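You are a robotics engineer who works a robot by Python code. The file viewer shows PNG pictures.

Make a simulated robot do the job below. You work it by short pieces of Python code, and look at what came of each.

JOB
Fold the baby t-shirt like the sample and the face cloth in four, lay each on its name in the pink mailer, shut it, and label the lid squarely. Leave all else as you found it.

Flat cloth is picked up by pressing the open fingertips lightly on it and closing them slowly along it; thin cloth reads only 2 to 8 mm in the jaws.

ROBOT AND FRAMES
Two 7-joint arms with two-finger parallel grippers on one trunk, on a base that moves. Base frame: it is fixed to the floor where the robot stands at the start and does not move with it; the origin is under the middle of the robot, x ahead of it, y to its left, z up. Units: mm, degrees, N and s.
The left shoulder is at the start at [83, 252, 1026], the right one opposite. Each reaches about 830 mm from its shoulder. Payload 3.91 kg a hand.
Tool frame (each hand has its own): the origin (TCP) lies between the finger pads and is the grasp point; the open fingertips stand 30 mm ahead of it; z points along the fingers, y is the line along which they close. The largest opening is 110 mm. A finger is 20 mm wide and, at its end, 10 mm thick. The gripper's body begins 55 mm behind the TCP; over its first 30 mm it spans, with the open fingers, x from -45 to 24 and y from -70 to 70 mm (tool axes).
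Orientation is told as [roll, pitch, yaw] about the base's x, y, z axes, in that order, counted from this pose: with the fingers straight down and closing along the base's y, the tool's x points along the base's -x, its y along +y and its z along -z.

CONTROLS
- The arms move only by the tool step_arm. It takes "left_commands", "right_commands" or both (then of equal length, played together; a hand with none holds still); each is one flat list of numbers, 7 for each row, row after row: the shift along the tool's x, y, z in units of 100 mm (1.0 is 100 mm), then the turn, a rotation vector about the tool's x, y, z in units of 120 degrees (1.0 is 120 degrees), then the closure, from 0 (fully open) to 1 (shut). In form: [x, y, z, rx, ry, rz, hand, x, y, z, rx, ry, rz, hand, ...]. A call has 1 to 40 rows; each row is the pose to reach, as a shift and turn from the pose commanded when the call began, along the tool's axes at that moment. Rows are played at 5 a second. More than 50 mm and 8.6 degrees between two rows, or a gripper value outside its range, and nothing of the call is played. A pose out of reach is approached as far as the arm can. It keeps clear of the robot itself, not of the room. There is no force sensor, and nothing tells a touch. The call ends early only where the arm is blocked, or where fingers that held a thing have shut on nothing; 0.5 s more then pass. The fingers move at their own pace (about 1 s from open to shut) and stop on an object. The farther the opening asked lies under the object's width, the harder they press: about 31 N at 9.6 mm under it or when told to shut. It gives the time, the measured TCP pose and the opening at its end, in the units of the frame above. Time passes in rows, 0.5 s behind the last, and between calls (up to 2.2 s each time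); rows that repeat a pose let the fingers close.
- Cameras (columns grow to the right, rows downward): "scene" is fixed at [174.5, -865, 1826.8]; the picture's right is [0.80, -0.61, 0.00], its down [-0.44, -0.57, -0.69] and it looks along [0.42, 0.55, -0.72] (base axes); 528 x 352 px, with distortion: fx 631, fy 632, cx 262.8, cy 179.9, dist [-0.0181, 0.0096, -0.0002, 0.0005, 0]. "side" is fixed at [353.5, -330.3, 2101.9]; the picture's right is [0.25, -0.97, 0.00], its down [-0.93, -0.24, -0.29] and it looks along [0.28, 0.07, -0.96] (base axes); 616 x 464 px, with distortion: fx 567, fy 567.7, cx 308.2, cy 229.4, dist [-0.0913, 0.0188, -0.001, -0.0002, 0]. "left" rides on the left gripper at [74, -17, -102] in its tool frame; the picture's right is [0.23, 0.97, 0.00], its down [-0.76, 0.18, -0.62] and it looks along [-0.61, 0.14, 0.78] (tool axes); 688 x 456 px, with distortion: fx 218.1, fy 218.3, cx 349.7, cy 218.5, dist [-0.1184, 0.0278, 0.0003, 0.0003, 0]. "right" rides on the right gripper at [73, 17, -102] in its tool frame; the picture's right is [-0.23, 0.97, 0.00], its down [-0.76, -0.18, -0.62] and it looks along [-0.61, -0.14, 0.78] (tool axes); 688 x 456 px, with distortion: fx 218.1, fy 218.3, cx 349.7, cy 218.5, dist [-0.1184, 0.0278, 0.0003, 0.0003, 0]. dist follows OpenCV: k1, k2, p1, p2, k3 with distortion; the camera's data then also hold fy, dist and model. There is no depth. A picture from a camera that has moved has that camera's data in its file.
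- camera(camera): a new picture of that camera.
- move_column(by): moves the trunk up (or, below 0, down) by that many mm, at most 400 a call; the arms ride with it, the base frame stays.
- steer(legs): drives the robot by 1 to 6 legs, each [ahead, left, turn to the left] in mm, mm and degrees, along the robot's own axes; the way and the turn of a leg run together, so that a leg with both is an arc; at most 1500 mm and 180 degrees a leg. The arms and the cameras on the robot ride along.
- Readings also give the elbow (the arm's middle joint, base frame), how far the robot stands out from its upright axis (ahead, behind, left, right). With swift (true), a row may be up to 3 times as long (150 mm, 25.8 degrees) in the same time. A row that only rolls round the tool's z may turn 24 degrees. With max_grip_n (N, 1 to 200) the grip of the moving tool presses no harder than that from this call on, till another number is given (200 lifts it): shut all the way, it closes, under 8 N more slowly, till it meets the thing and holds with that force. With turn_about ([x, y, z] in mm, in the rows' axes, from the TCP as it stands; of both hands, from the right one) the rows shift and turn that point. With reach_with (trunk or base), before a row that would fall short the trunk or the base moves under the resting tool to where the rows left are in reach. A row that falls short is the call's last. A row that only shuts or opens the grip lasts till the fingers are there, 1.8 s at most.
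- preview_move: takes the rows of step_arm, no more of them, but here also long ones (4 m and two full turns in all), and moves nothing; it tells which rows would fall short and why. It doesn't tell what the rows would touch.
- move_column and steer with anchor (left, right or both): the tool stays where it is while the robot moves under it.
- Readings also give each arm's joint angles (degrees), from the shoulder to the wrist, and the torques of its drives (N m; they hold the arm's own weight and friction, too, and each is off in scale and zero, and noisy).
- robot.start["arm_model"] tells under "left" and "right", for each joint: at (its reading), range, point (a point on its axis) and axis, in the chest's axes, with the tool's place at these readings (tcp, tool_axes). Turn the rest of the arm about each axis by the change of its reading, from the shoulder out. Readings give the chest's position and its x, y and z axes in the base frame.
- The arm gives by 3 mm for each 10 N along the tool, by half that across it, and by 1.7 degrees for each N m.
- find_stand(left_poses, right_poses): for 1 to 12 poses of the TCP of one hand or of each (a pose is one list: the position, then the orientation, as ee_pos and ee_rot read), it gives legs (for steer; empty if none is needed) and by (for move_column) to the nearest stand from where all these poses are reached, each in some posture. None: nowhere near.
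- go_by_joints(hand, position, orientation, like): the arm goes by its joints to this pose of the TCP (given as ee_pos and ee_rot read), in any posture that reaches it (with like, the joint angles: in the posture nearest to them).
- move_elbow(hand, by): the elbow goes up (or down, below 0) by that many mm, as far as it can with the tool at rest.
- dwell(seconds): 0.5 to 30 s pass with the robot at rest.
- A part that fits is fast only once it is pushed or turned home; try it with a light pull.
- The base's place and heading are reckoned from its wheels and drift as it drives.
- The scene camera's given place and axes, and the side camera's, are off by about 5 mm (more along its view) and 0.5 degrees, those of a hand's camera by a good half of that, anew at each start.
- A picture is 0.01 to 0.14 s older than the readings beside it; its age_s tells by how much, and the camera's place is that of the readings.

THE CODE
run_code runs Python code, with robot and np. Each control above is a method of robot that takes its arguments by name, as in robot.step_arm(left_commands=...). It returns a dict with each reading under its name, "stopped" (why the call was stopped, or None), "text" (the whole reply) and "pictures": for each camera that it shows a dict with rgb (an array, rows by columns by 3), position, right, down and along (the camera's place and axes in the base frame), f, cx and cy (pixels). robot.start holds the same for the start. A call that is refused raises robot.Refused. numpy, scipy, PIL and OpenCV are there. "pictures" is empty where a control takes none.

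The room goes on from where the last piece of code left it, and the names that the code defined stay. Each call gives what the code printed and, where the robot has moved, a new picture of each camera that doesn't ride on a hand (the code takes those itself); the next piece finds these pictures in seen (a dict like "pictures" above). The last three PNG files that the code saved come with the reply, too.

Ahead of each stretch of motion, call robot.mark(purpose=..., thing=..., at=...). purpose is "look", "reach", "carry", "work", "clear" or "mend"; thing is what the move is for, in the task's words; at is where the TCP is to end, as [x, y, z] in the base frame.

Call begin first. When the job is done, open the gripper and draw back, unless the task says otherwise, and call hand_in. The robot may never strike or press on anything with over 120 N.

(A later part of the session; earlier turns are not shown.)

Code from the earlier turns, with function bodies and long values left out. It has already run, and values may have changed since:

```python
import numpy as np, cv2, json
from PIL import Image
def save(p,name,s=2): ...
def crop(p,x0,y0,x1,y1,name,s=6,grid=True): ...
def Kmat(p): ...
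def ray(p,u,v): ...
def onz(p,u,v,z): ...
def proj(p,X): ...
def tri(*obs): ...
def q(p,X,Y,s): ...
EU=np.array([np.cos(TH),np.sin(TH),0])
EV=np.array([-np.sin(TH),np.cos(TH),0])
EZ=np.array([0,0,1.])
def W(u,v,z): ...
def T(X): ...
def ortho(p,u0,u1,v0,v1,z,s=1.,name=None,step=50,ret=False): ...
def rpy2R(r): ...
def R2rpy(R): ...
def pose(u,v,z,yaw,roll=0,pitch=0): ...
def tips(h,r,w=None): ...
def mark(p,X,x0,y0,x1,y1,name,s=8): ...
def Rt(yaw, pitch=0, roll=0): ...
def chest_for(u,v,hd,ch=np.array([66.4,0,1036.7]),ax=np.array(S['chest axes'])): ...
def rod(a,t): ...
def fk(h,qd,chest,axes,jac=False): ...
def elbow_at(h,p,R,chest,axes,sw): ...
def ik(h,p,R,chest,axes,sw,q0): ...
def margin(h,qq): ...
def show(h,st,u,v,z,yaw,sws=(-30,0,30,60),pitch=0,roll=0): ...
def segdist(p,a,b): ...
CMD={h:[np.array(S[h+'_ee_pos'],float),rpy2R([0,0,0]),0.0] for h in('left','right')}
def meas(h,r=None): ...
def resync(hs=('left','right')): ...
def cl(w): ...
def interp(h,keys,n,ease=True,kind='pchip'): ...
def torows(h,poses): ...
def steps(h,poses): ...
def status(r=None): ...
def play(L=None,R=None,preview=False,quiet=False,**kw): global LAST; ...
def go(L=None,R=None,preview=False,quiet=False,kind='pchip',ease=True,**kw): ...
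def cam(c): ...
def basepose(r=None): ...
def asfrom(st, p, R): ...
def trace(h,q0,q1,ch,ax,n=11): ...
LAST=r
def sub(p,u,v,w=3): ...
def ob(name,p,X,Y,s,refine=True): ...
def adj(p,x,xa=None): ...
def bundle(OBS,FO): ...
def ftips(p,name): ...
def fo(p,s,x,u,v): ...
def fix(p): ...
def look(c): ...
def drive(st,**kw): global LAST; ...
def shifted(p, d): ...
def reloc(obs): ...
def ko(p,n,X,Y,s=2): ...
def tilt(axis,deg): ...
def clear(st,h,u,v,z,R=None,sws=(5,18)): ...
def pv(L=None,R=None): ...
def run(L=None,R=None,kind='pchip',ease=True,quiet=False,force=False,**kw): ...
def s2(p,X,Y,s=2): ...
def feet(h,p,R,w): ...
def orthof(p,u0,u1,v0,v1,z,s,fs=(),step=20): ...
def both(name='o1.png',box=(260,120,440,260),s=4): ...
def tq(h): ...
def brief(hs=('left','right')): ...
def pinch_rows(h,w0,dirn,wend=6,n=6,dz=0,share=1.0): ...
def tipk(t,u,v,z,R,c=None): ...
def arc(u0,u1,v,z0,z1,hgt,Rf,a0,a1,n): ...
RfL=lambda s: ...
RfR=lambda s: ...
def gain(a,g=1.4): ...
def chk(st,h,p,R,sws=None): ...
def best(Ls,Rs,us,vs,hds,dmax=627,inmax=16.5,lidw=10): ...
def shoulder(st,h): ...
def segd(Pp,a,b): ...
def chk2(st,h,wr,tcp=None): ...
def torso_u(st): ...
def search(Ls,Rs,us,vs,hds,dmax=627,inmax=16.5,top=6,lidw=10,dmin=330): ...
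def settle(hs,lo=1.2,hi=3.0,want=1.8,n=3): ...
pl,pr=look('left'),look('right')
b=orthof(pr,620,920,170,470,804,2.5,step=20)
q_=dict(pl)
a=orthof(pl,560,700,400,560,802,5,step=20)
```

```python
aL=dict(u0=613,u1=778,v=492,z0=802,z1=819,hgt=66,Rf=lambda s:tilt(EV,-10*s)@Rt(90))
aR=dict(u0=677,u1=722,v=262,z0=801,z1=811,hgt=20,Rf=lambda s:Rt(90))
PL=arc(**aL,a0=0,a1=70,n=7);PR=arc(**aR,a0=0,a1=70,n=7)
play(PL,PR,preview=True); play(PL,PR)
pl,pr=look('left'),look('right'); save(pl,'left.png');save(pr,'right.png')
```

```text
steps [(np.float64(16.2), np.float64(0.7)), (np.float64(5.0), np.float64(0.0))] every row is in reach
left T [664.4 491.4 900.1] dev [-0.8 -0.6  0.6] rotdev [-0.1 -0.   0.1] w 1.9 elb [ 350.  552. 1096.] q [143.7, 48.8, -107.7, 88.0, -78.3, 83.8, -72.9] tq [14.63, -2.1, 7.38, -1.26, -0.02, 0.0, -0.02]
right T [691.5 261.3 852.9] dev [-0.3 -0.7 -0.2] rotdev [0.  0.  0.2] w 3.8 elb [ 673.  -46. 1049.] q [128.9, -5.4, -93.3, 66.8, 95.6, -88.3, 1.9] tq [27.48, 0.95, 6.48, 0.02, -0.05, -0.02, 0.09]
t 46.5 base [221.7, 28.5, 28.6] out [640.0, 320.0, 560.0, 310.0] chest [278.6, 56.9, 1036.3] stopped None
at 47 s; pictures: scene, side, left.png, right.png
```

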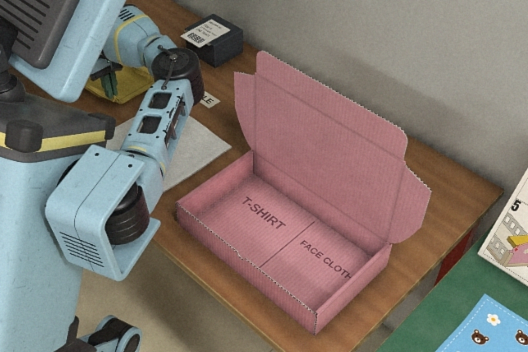

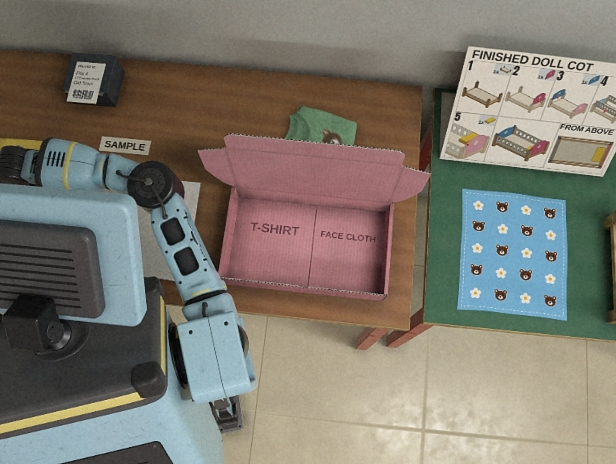

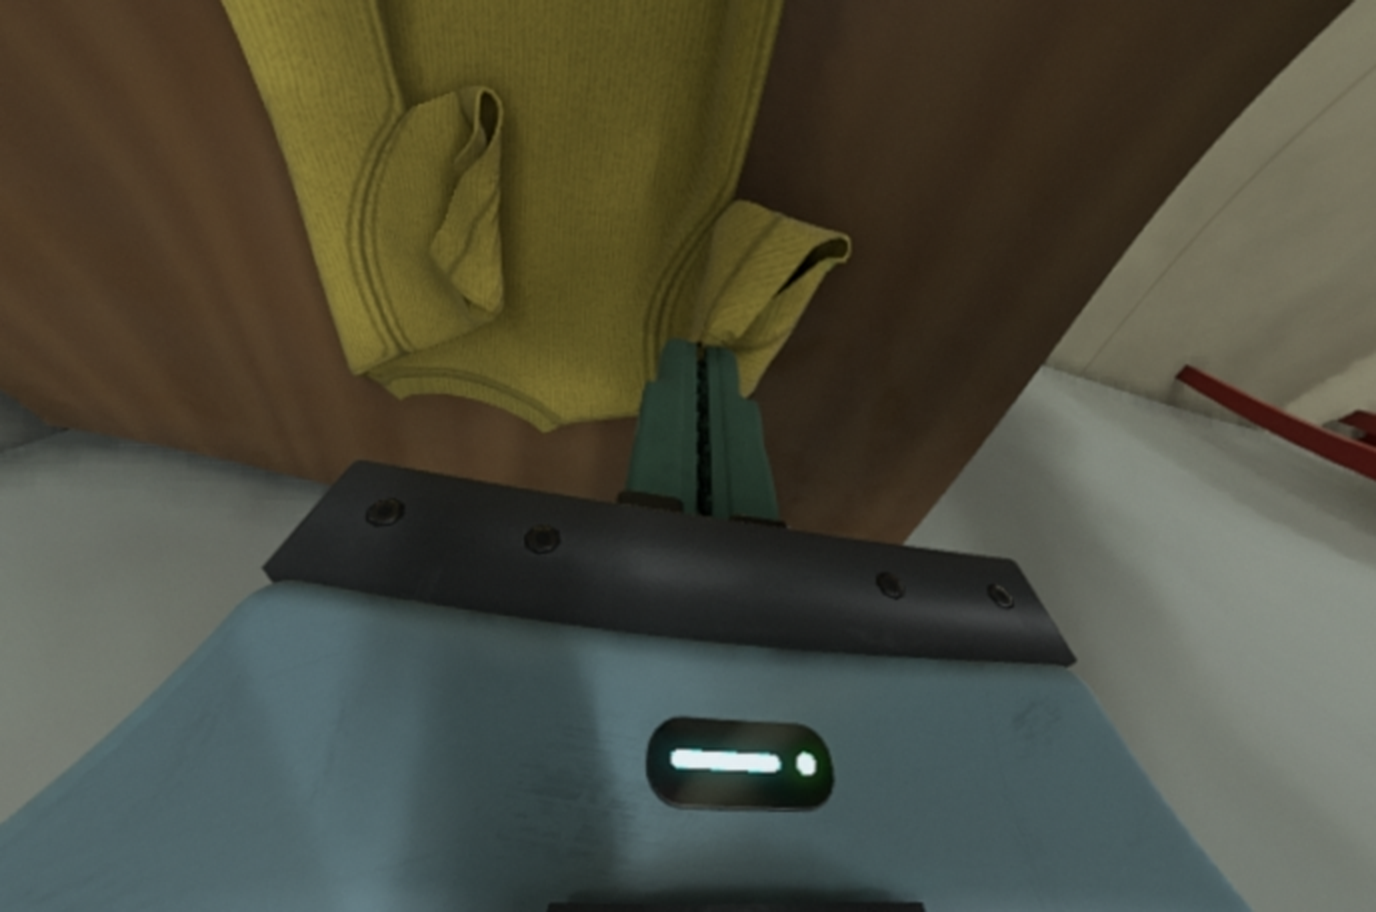

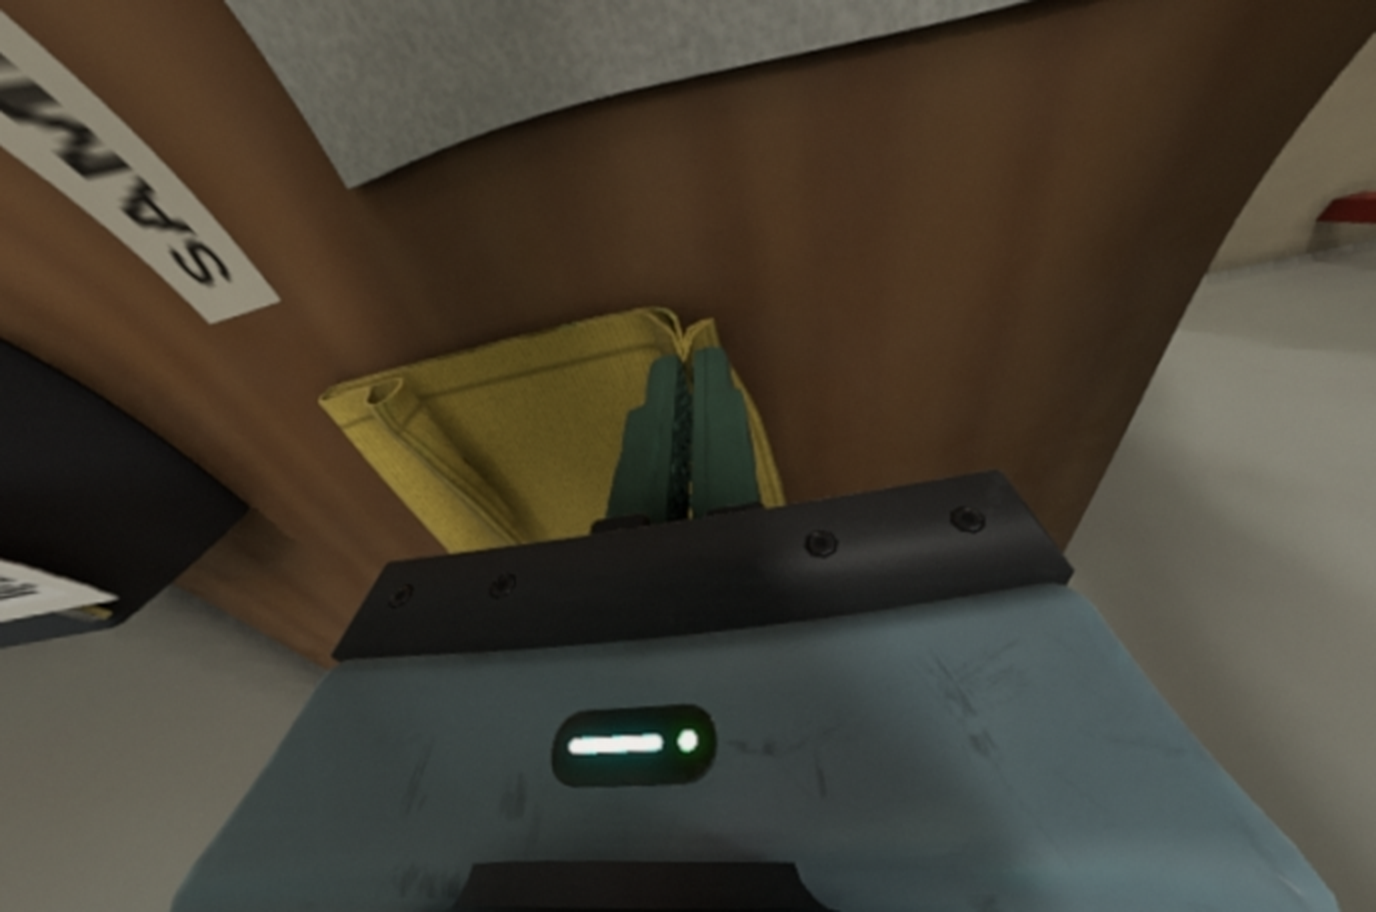

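```python
PL=arc(**aL,a0=70,a1=180,n=10);PR=arc(**aR,a0=70,a1=180,n=10)
play(PL,PR,preview=True); play(PL,PR)
pl,pr=look('left'),look('right'); save(pl,'left.png');save(pr,'right.png')
a=orthof(pl,620,920,330,630,807,2.5,step=20); b=orthof(pr,620,920,170,470,805,2.5,step=20)
Image.fromarray(gain(np.hstack([a,b]),1.2)).save('o1.png')
```

```text
steps [(np.float64(17.8), np.float64(0.8)), (np.float64(4.9), 0)] every row is in reach
left T [772.7 491.4 848.6] dev [-0.1 -0.6  0.1] rotdev [-0.2 -0.1  0.1] w 1.9 elb [ 432.  505. 1064.] q [133.6, 33.1, -106.5, 63.0, -79.1, 73.5, -81.7] tq [18.38, -0.43, 6.27, -0.99, 0.04, -0.05, 0.06]
right T [721.  261.7 841.2] dev [-1.  -0.3  0.2] rotdev [0.  0.  0.3] w 3.8 elb [ 671.  -43. 1039.] q [127.1, -6.1, -93.5, 60.2, 94.2, -88.0, -4.0] tq [28.53, 0.98, 5.81, -0.38, -0.06, -0.13, 0.11]
t 49.0 base [221.7, 28.5, 28.6] out [740.0, 320.0, 490.0, 310.0] chest [278.4, 57.0, 1036.5] stopped None
at 49 s; pictures: scene, side, left.png, right.png, o1.png
```

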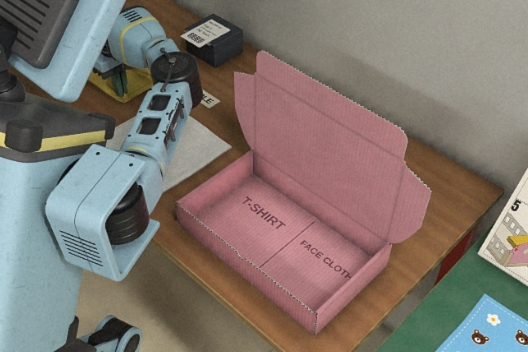

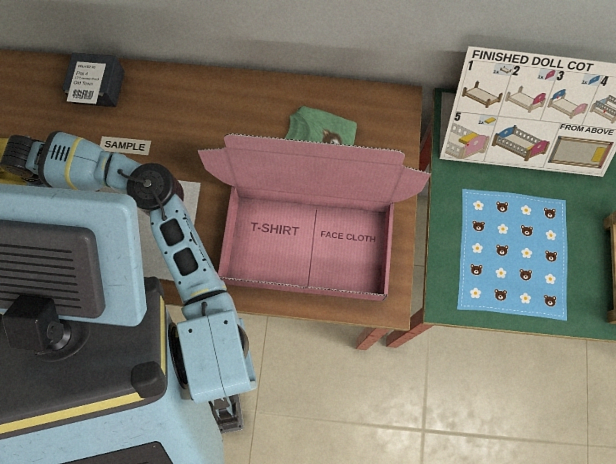

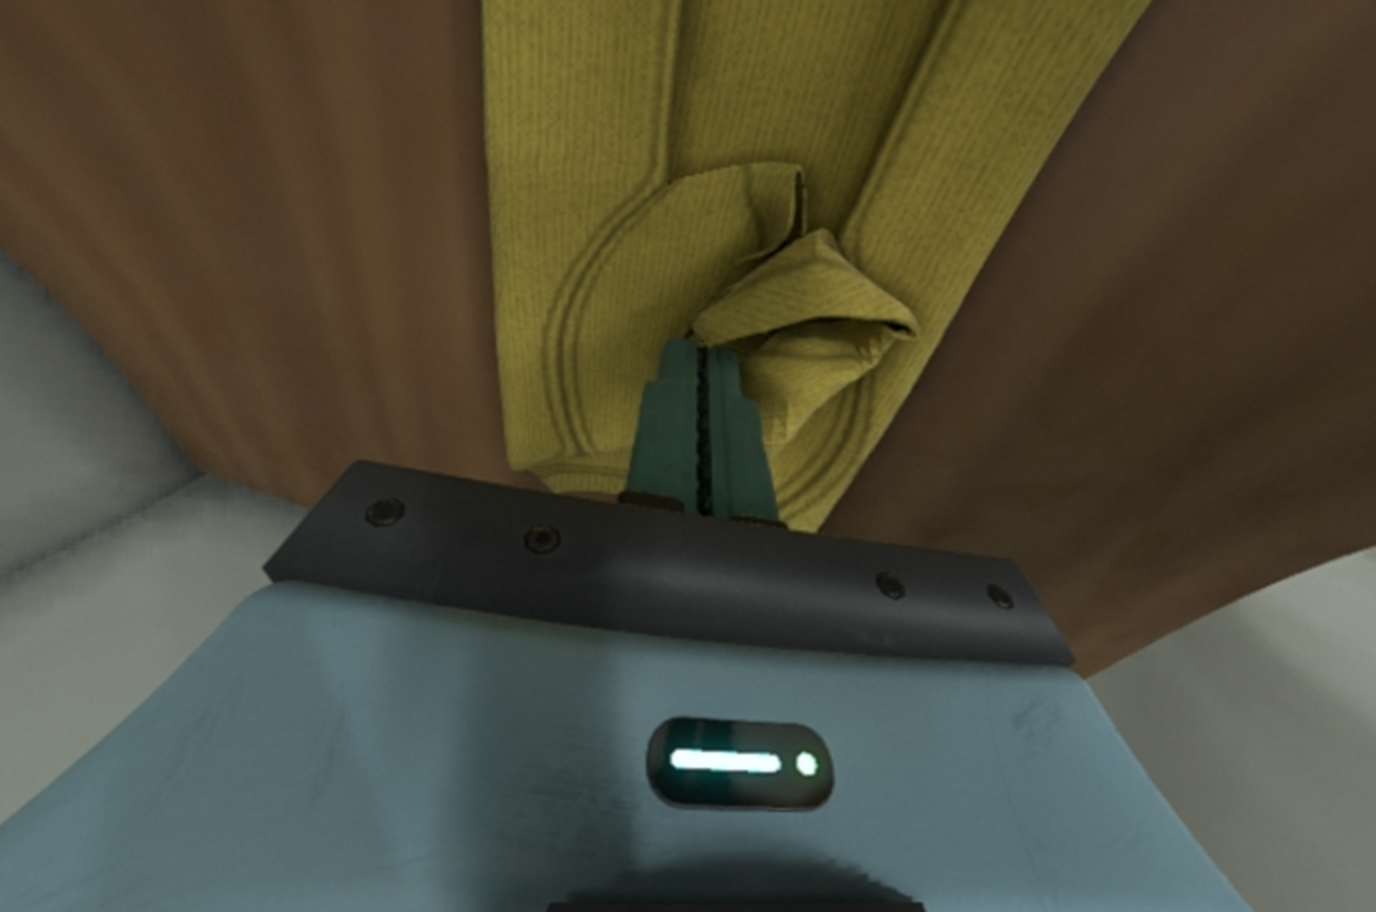

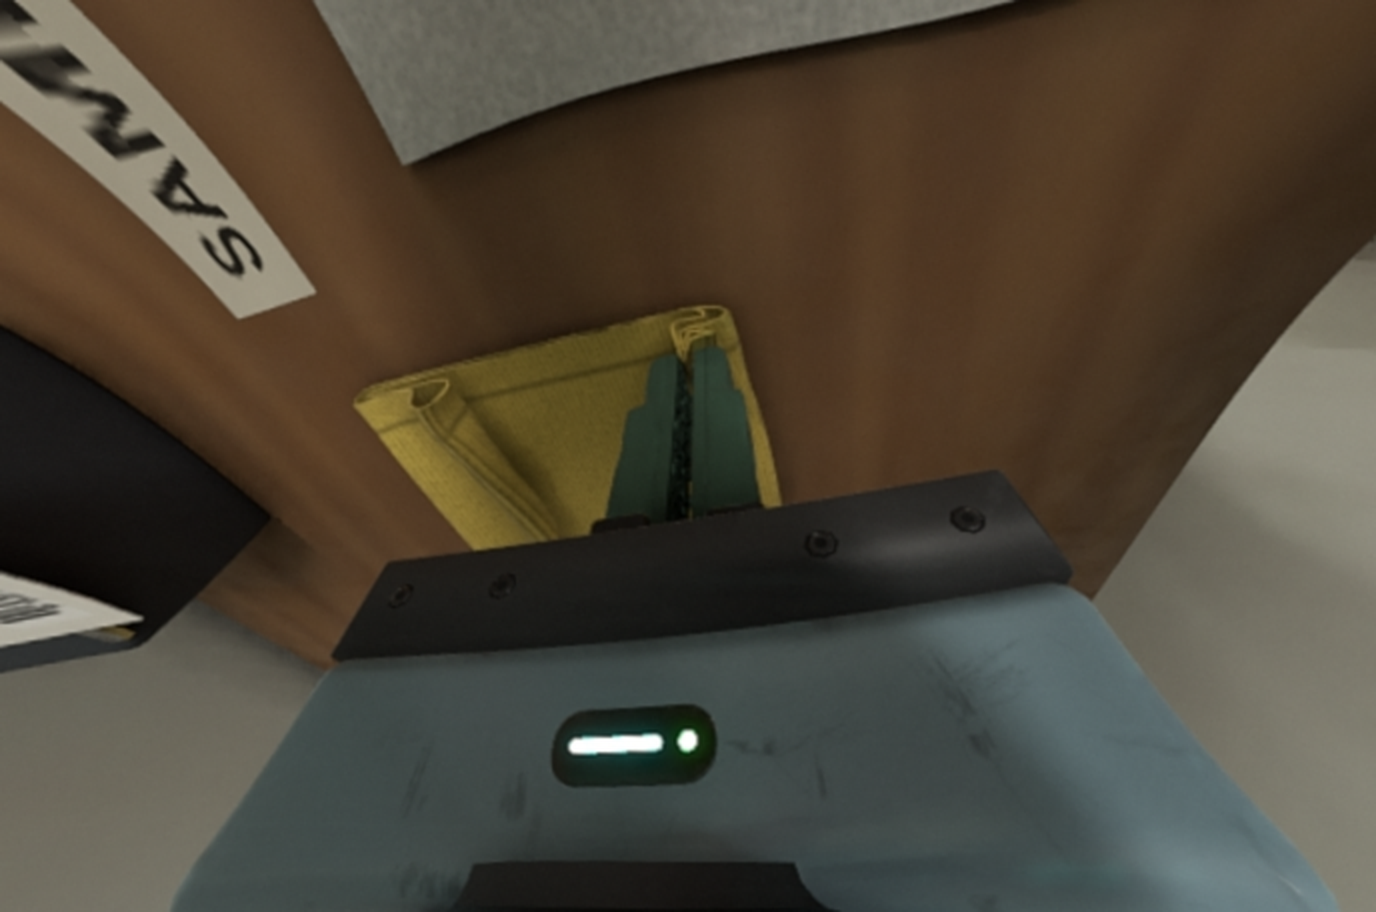

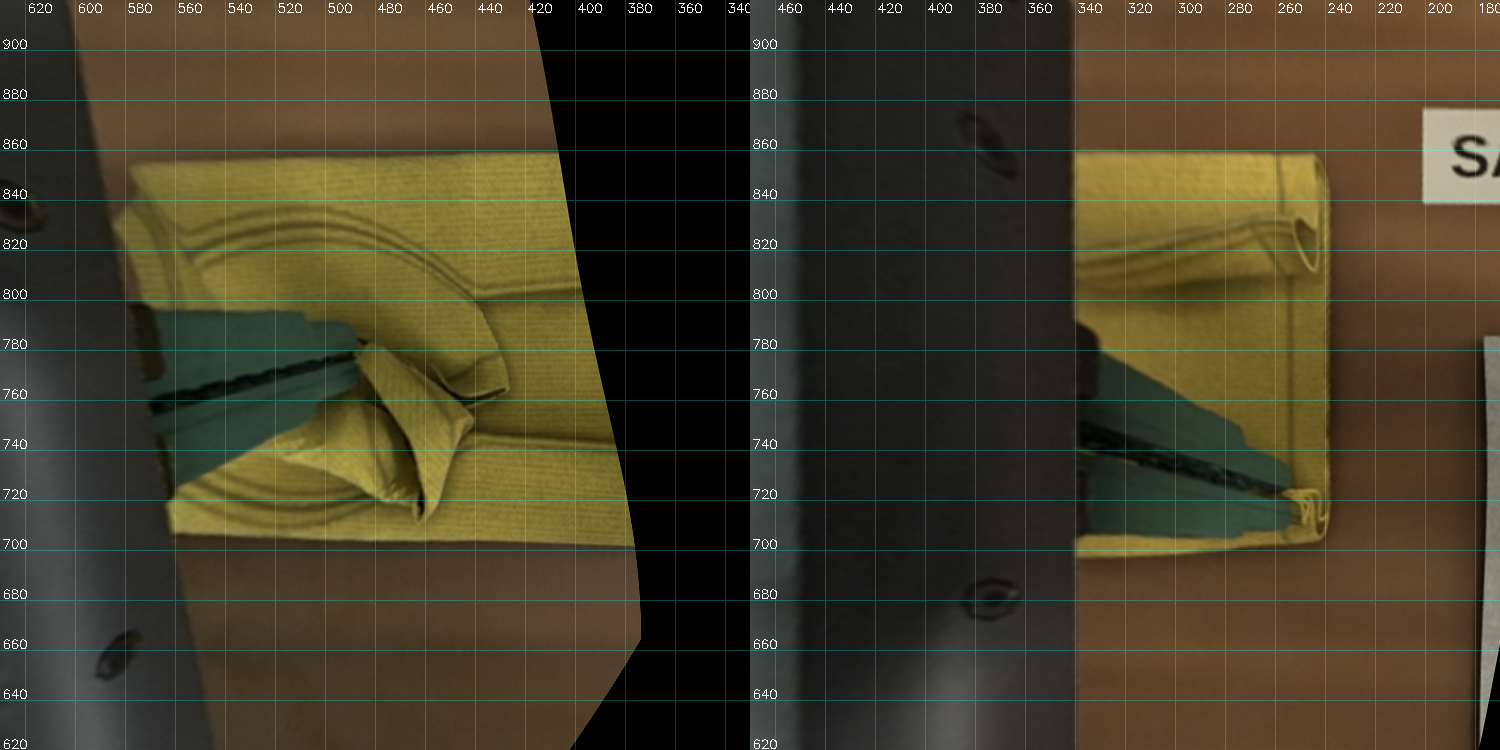

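```python
RLp=tilt(EV,-14)@Rt(90)
run(L=[tipk(3,790,490,819,RLp,1),tipk(5,796,488,817,RLp,cl(18)),tipk(9,828,484,815,RLp,cl(22)),tipk(14,826,484,885,tilt(EV,-16)@Rt(90),cl(26))],
    R=[tipk(3,727,262,810,Rt(90),1),tipk(5,734,262,809,Rt(90),cl(18)),tipk(9,764,260,808,tilt(EU,3)@Rt(90),cl(22)),tipk(14,766,258,885,tilt(EU,4)@Rt(90),cl(26))])
pl,pr=look('left'),look('right'); save(pl,'left.png');save(pr,'right.png')
a=orthof(pl,620,920,330,630,807,2.5,step=20); b=orthof(pr,620,920,170,470,805,2.5,step=20)
Image.fromarray(gain(np.hstack([a,b]),1.2)).save('o1.png')
```

```text
left T [817.1 483.3 914.6] dev [-0.6 -0.7  0.8] rotdev [-0.1  0.4  0. ] w 25.4 elb [ 457.  476. 1084.] q [136.4, 26.4, -102.3, 51.6, -78.4, 75.7, -85.8] tq [19.79, -0.06, 5.77, -1.38, 0.1, -0.08, -0.01]
right T [765.6 255.1 916. ] dev [-0.4 -0.8  1.1] rotdev [0.2 0.  0.1] w 26.7 elb [ 672.  -51. 1076.] q [133.3, -4.7, -90.2, 52.6, 98.6, -90.6, -12.4] tq [29.27, 2.08, 5.05, -0.46, 0.04, 0.0, 0.11]
t 52.3 base [221.7, 28.5, 28.6] out [770.0, 320.0, 450.0, 310.0] chest [278.3, 57.0, 1036.4] stopped None
at 52 s; pictures: scene, side, left.png, right.png, o1.png
```

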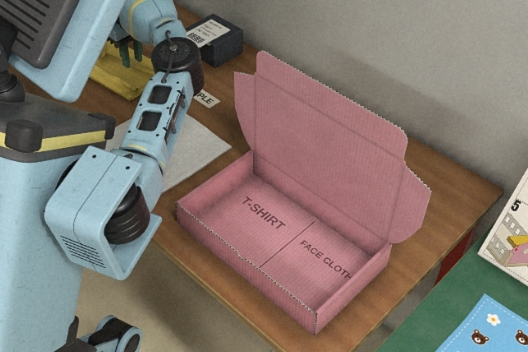

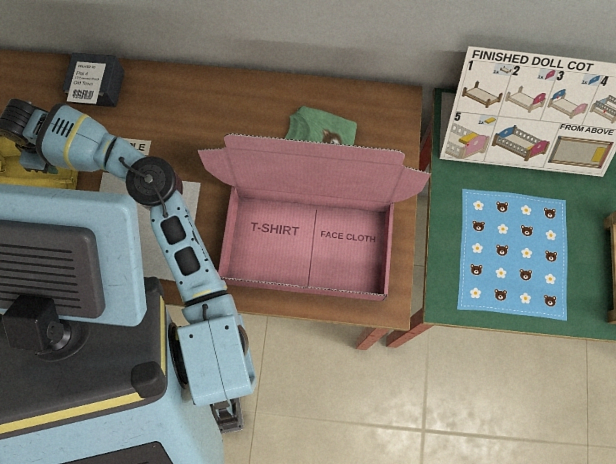

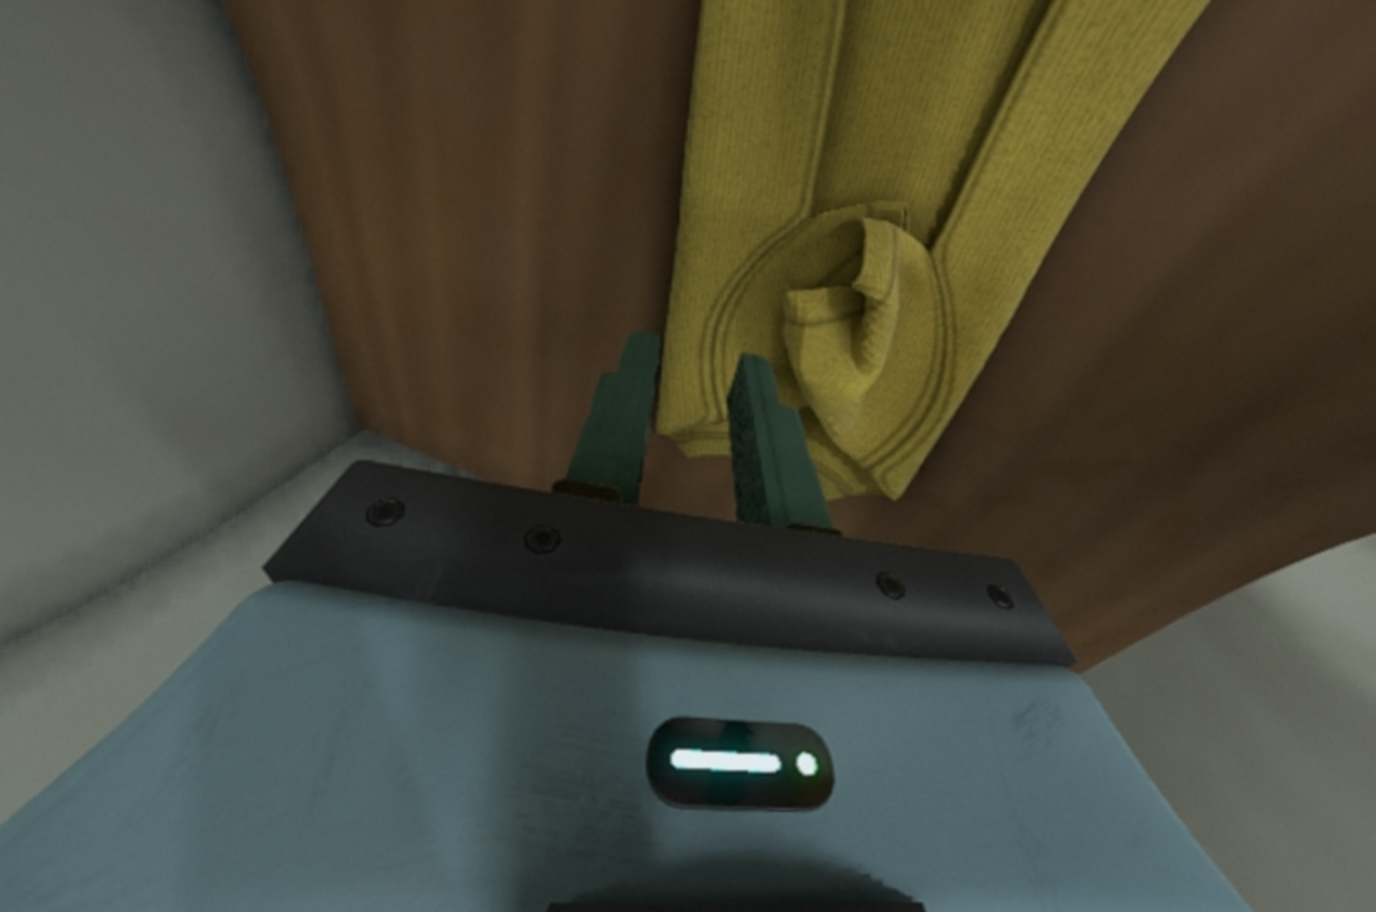

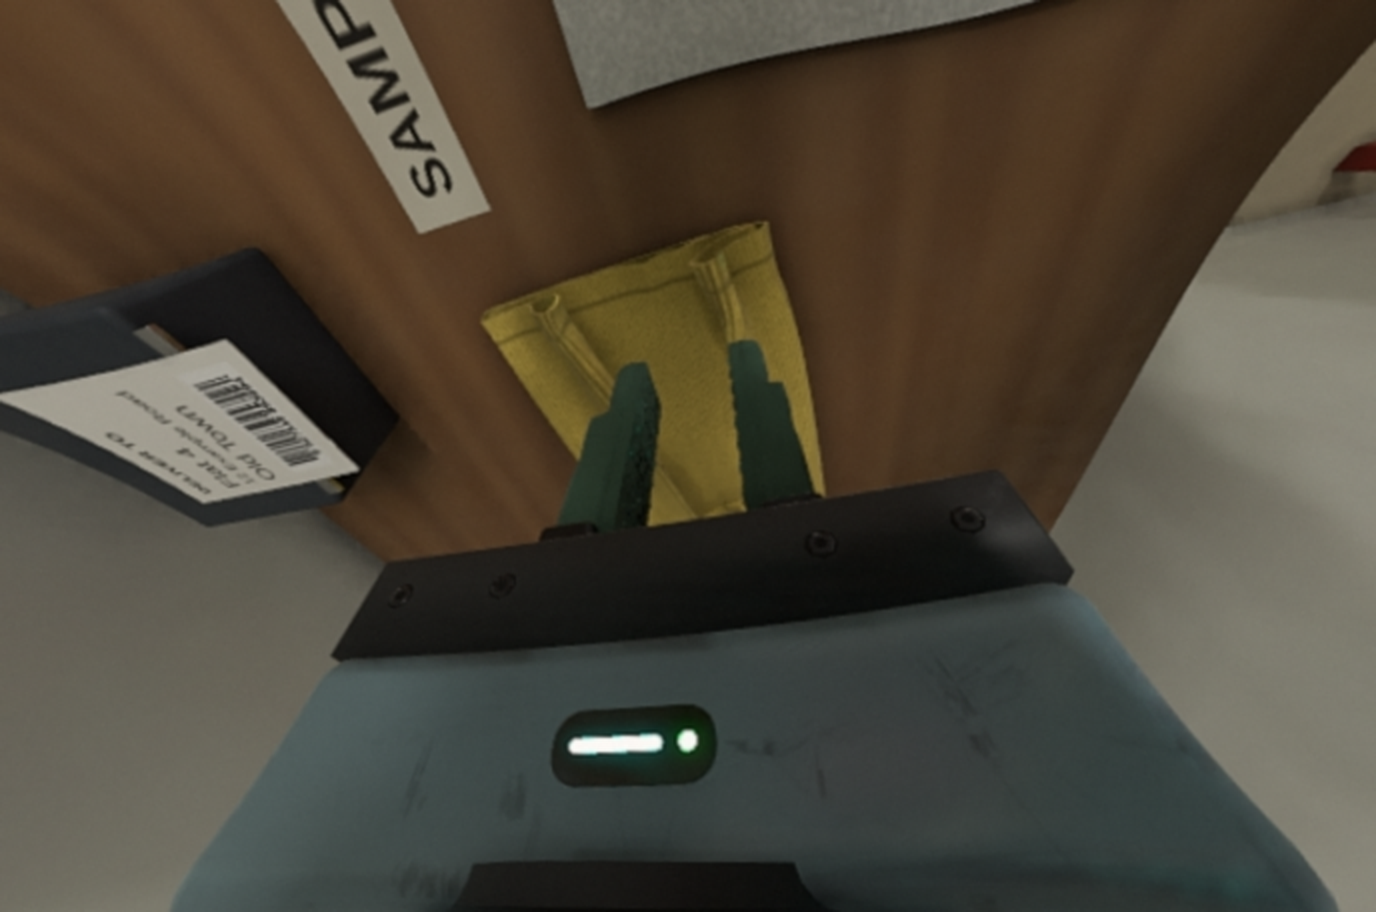

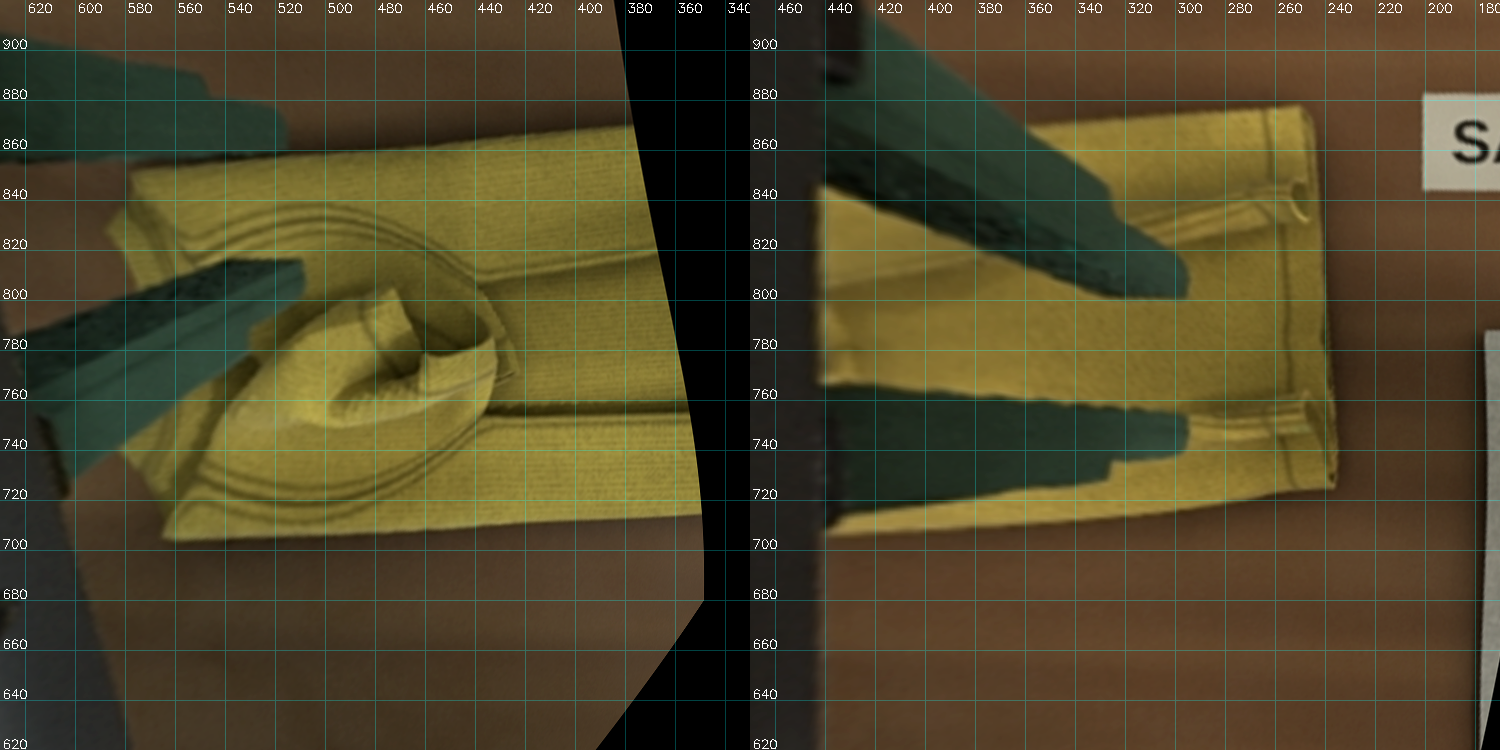

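```python
AXd=np.array([-np.sin(np.radians(4)),np.cos(np.radians(4))]); print(AXd)
def Rsh(yaw,til): return tilt(tilt(EZ,4)@EV,til)@Rt(yaw+4)
Rn=Rsh(0,-10); Rf=Rsh(180,5)
G=(range(200,341,10),range(40,240,10),range(10,60,2))
print('start+apex'); a=search([(718,548,835,Rn),(728,425,950,Rn)],[(840,557,835,Rf),(850,433,950,Rf)],*G,top=6)
print('apex+end'); a=search([(728,425,950,Rn),(739,275,850,Rn)],[(850,433,950,Rf),(860,283,850,Rf)],*G,top=6)
def ikq(h,st,u,v,z,R,q0):
    ch,ax=chest_for(*st); o=ik(h,W(u,v,z),R,ch,ax,12 if h=='left' else 5,np.array(q0,float)); return o[0].round(0),round(o[1],1)
for st in [(280,130,50),(270,130,48),(280,120,50)]:
    print(st,ikq('left',st,718,548,835,Rn,[130,0,-100,55,-80,80,-165]),ikq('right',st,840,557,835,Rf,[125,10,-90,45,90,-88,-90]))
```

```text
[-0.06975647  0.99756405]
start+apex
(109, (280, 130, 50), [[577, 109, 670, 6], [570, 160, 552, 16], [621, 433, 273, -6], [539, 566, 215, -32]])
(100, (280, 140, 50), [[574, 100, 670, 6], [569, 154, 552, 16], [613, 436, 276, -9], [532, 566, 218, -33]])
(90, (270, 150, 48), [[571, 90, 670, 5], [570, 147, 552, 16], [619, 431, 287, -7], [540, 565, 224, -32]])
(90, (280, 140, 48), [[565, 90, 670, 3], [561, 145, 552, 13], [622, 432, 276, -4], [540, 566, 216, -30]])
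(82, (280, 150, 48), [[562, 82, 670, 3], [560, 139, 552, 14], [614, 435, 280, -8], [533, 566, 220, -32]])
(80, (260, 160, 46), [[569, 80, 670, 5], [571, 141, 552, 16], [626, 425, 299, -4], [548, 562, 229, -30]])
n 162
apex+end
(111, (260, 130, 36), [[530, 114, 552, -2], [539, 202, 396, 16], [614, 544, 234, -3], [507, 712, 101, -35]])
(110, (260, 120, 36), [[530, 120, 552, -3], [537, 205, 396, 15], [622, 539, 235, 0], [513, 712, 100, -33]])
(108, (250, 140, 34), [[530, 108, 552, -3], [542, 200, 396, 16], [622, 535, 249, 0], [518, 708, 105, -32]])
(107, (260, 130, 34), [[521, 107, 552, -5], [530, 195, 396, 14], [623, 537, 241, 2], [516, 711, 101, -31]])
(107, (270, 120, 36), [[521, 113, 552, -5], [527, 198, 396, 14], [615, 545, 226, -2], [505, 714, 97, -33]])
(107, (270, 130, 36), [[520, 107, 552, -4], [529, 195, 396, 15], [608, 549, 225, -4], [499, 714, 99, -35]])
n 517
(280, 130, 50) (array([ 130.,   -1., -100.,   63.,  -83.,   74., -162.]), np.float64(0.1)) (array([ 126.,   11.,  -95.,   40.,   99.,  -89., -105.]), np.float64(0.1))
(270, 130, 48) (array([ 130.,    0., -101.,   63.,  -83.,   74., -162.]), np.float64(0.1)) (array([ 125.,    4.,  -95.,   28.,   99.,  -91., -112.]), np.float64(0.1))
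(280, 120, 50) (array([ 130.,   -1., -101.,   62.,  -83.,   74., -164.]), np.float64(0.1)) (array([ 126.,    8.,  -95.,   34.,   99.,  -90., -108.]), np.float64(0.1))
at 52 s; pictures: none, as the robot has not moved
```

```python
def inrobot(p,u,v,y):
    o,d=ray(p,u,v); b,Rb=basepose(p['rd']); o=Rb.T@(o-b); d=Rb.T@d; return (o+d*(y-o[1])/d[1]).round(0)
ps=look('scene'); print('chest front edge',[inrobot(ps,u,v,-165) for u,v in [(114,135),(80,290),(76,316)]])
robot.mark(purpose='mend',thing='baby t-shirt: pat the cuff flat',at=[float(x) for x in W(772,470,840)])
run(L=[tipk(8,774,470,845,Rt(25),cl(24)),tipk(12,772,470,810,Rt(20),cl(24))])
pl=look('left'); save(pl,'left.png'); crop(ps,0,100,200,352,'c1.png',4)
```

```text
chest front edge [array([ 216., -165., 1040.]), array([  25., -165.,  793.]), array([  -5., -165.,  744.])]
left T [771.7 469.7 841. ] dev [-0.3 -0.3  1. ] rotdev [0.  0.1 0.2] w 22.4 elb [ 464.  474. 1052.] q [131.2, 25.7, -103.8, 53.5, -78.7, 85.1, -153.4] tq [18.27, 0.51, 5.33, -0.77, 0.03, 0.11, 0.05]
right T [765.6 255.  915.6] dev [-0.4 -0.9  0.7] rotdev [0.2 0.  0.1] w 26.7 elb [ 672.  -51. 1076.] q [133.8, -4.7, -90.5, 52.6, 99.1, -90.6, -12.4] tq [29.27, 1.79, 5.53, -0.48, 0.01, 0.04, 0.14]
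t 56.2 base [221.7, 28.5, 28.6] out [730.0, 320.0, 450.0, 310.0] chest [278.7, 57.0, 1034.1] stopped None
at 56 s; pictures: scene, side, left.png, c1.png
```

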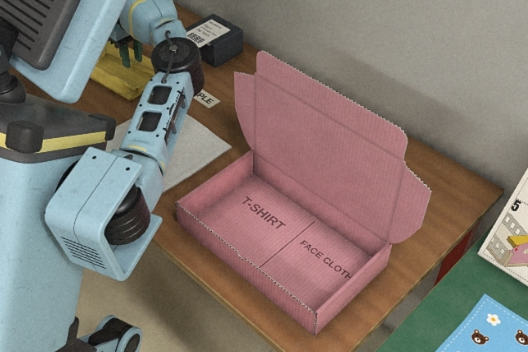

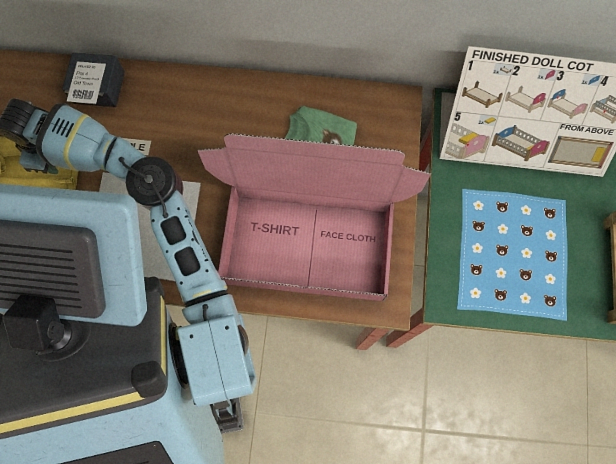

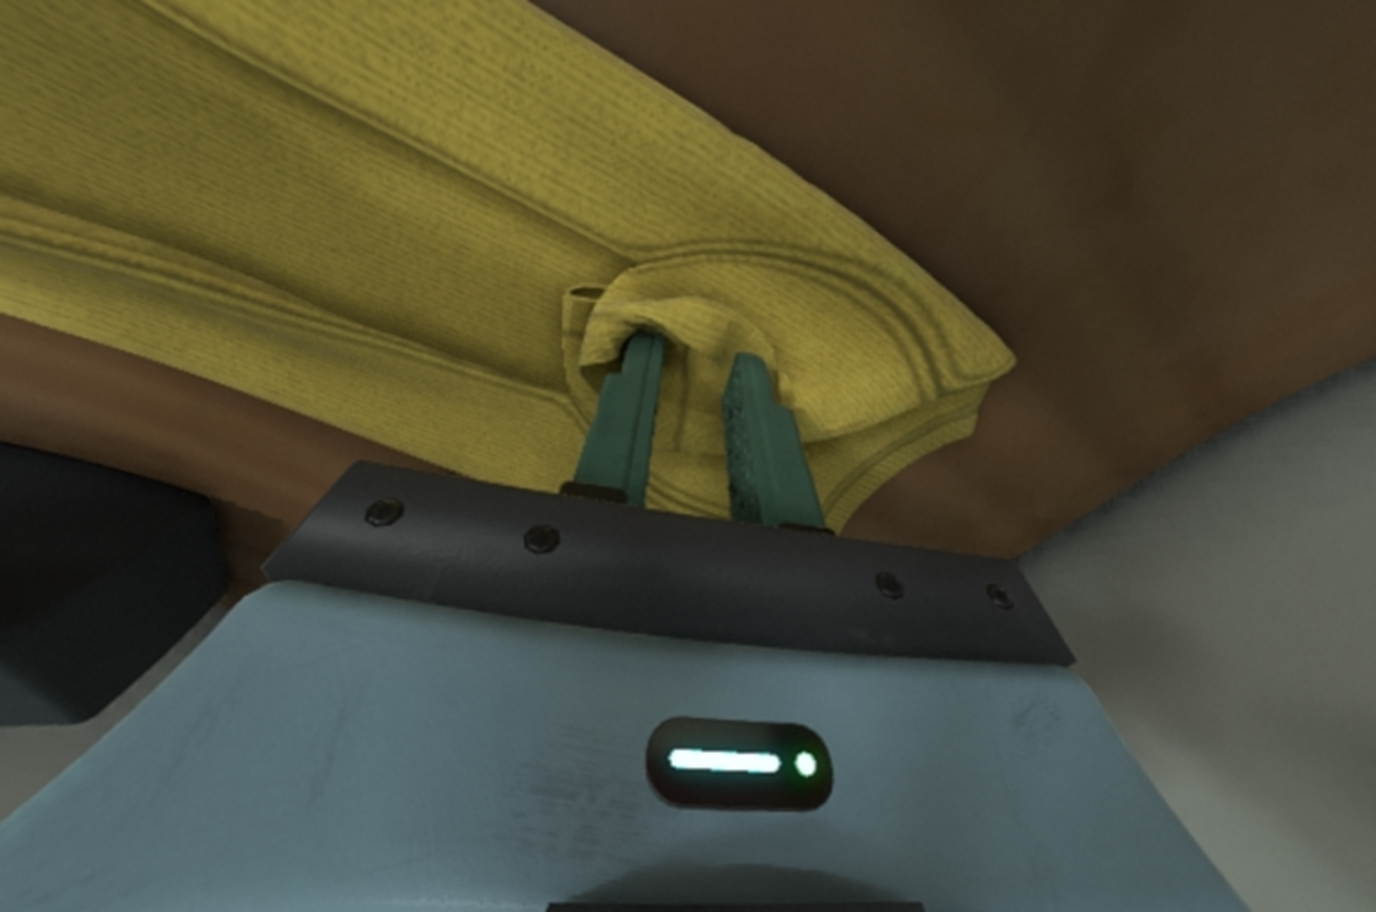

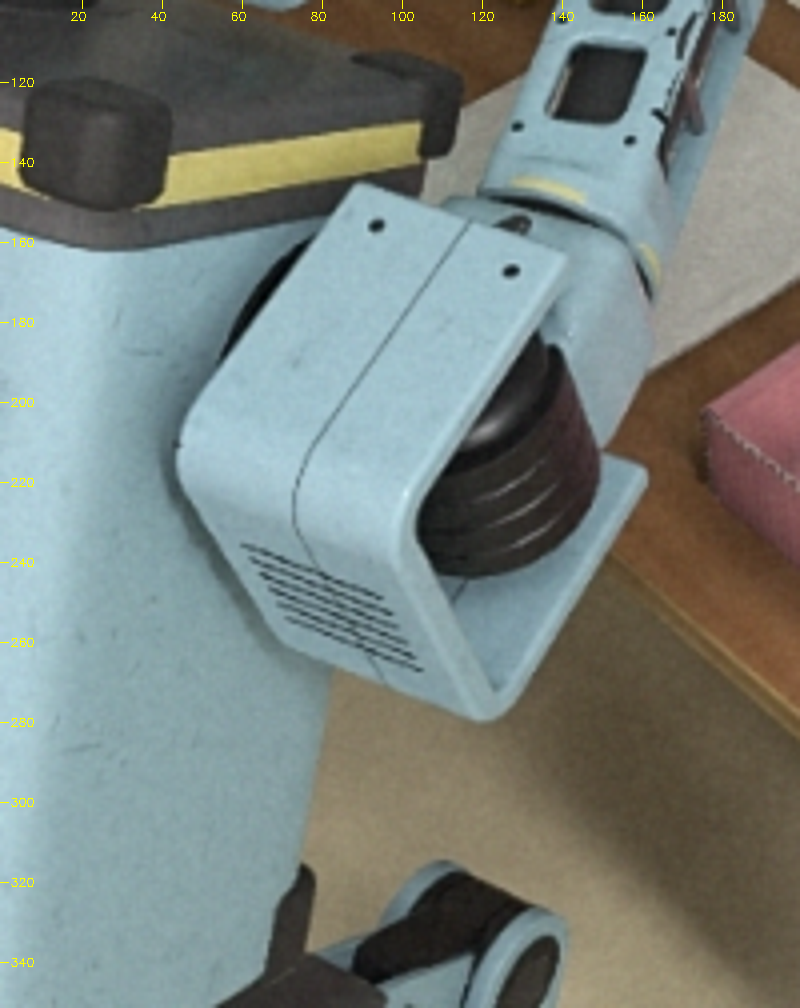

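```python
robot.mark(purpose='reach',thing='baby t-shirt, shoulders',at=[float(x) for x in W(720,548,836)])
run(L=[tipk(4,772,472,858,Rt(20),cl(24)),tipk(11,715,535,885,Rsh(4,-10),cl(32))])
H0=look('left'); save(H0,'left.png')
drive((280,130,50),anchor='both')
H1={c:look(c) for c in('left','right')}; save(H1['left'],'left2.png'); save(H1['right'],'right.png')
```

```text
left T [709.3 534.  915.5] dev [-0.5 -0.6  1. ] rotdev [-0.1 -0.1 -0.1] w 32.4 elb [ 368.  546. 1085.] q [139.4, 45.8, -101.5, 74.9, -81.8, 82.3, -163.8] tq [15.95, -2.01, 6.99, -1.13, 0.09, 0.09, 0.06]
right T [765.8 255.  915.5] dev [-0.2 -0.9  0.6] rotdev [0.2 0.  0.1] w 26.7 elb [ 672.  -51. 1077.] q [133.5, -4.7, -90.6, 52.6, 99.0, -90.3, -12.4] tq [29.64, 1.37, 5.44, -0.64, 0.0, 0.03, 0.08]
t 58.9 base [221.7, 28.5, 28.6] out [680.0, 320.0, 540.0, 310.0] chest [278.5, 57.1, 1036.7] stopped None
leg [125.  79.] 30.1
left T [705.7 536.8 914.7] dev [0. 0. 0.] rotdev [0. 0. 0.] w 32.4 elb [ 368.  579. 1095.] q [137.1, -1.0, -96.2, 64.2, -79.0, 80.5, -157.5] tq [18.2, 2.24, 6.49, -1.13, 0.05, 0.05, 0.05]
right T [763.7 258.9 914.7] dev [0. 0. 0.] rotdev [0. 0. 0.] w 26.7 elb [ 848.  -49. 1061.] q [138.3, 69.0, -89.9, 128.9, 100.7, -93.2, 20.6] tq [15.13, -1.57, 6.03, -0.85, 0.02, 0.03, 0.06]
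t 63.9 base [257.7, 164.7, 59.3] out [640.0, 320.0, 310.0, 620.0] chest [288.3, 224.0, 1036.4] stopped None
stand [279.6 123.8   0. ] 50.599999999999994
at 64 s; pictures: scene, side, left.png, left2.png, right.png
```

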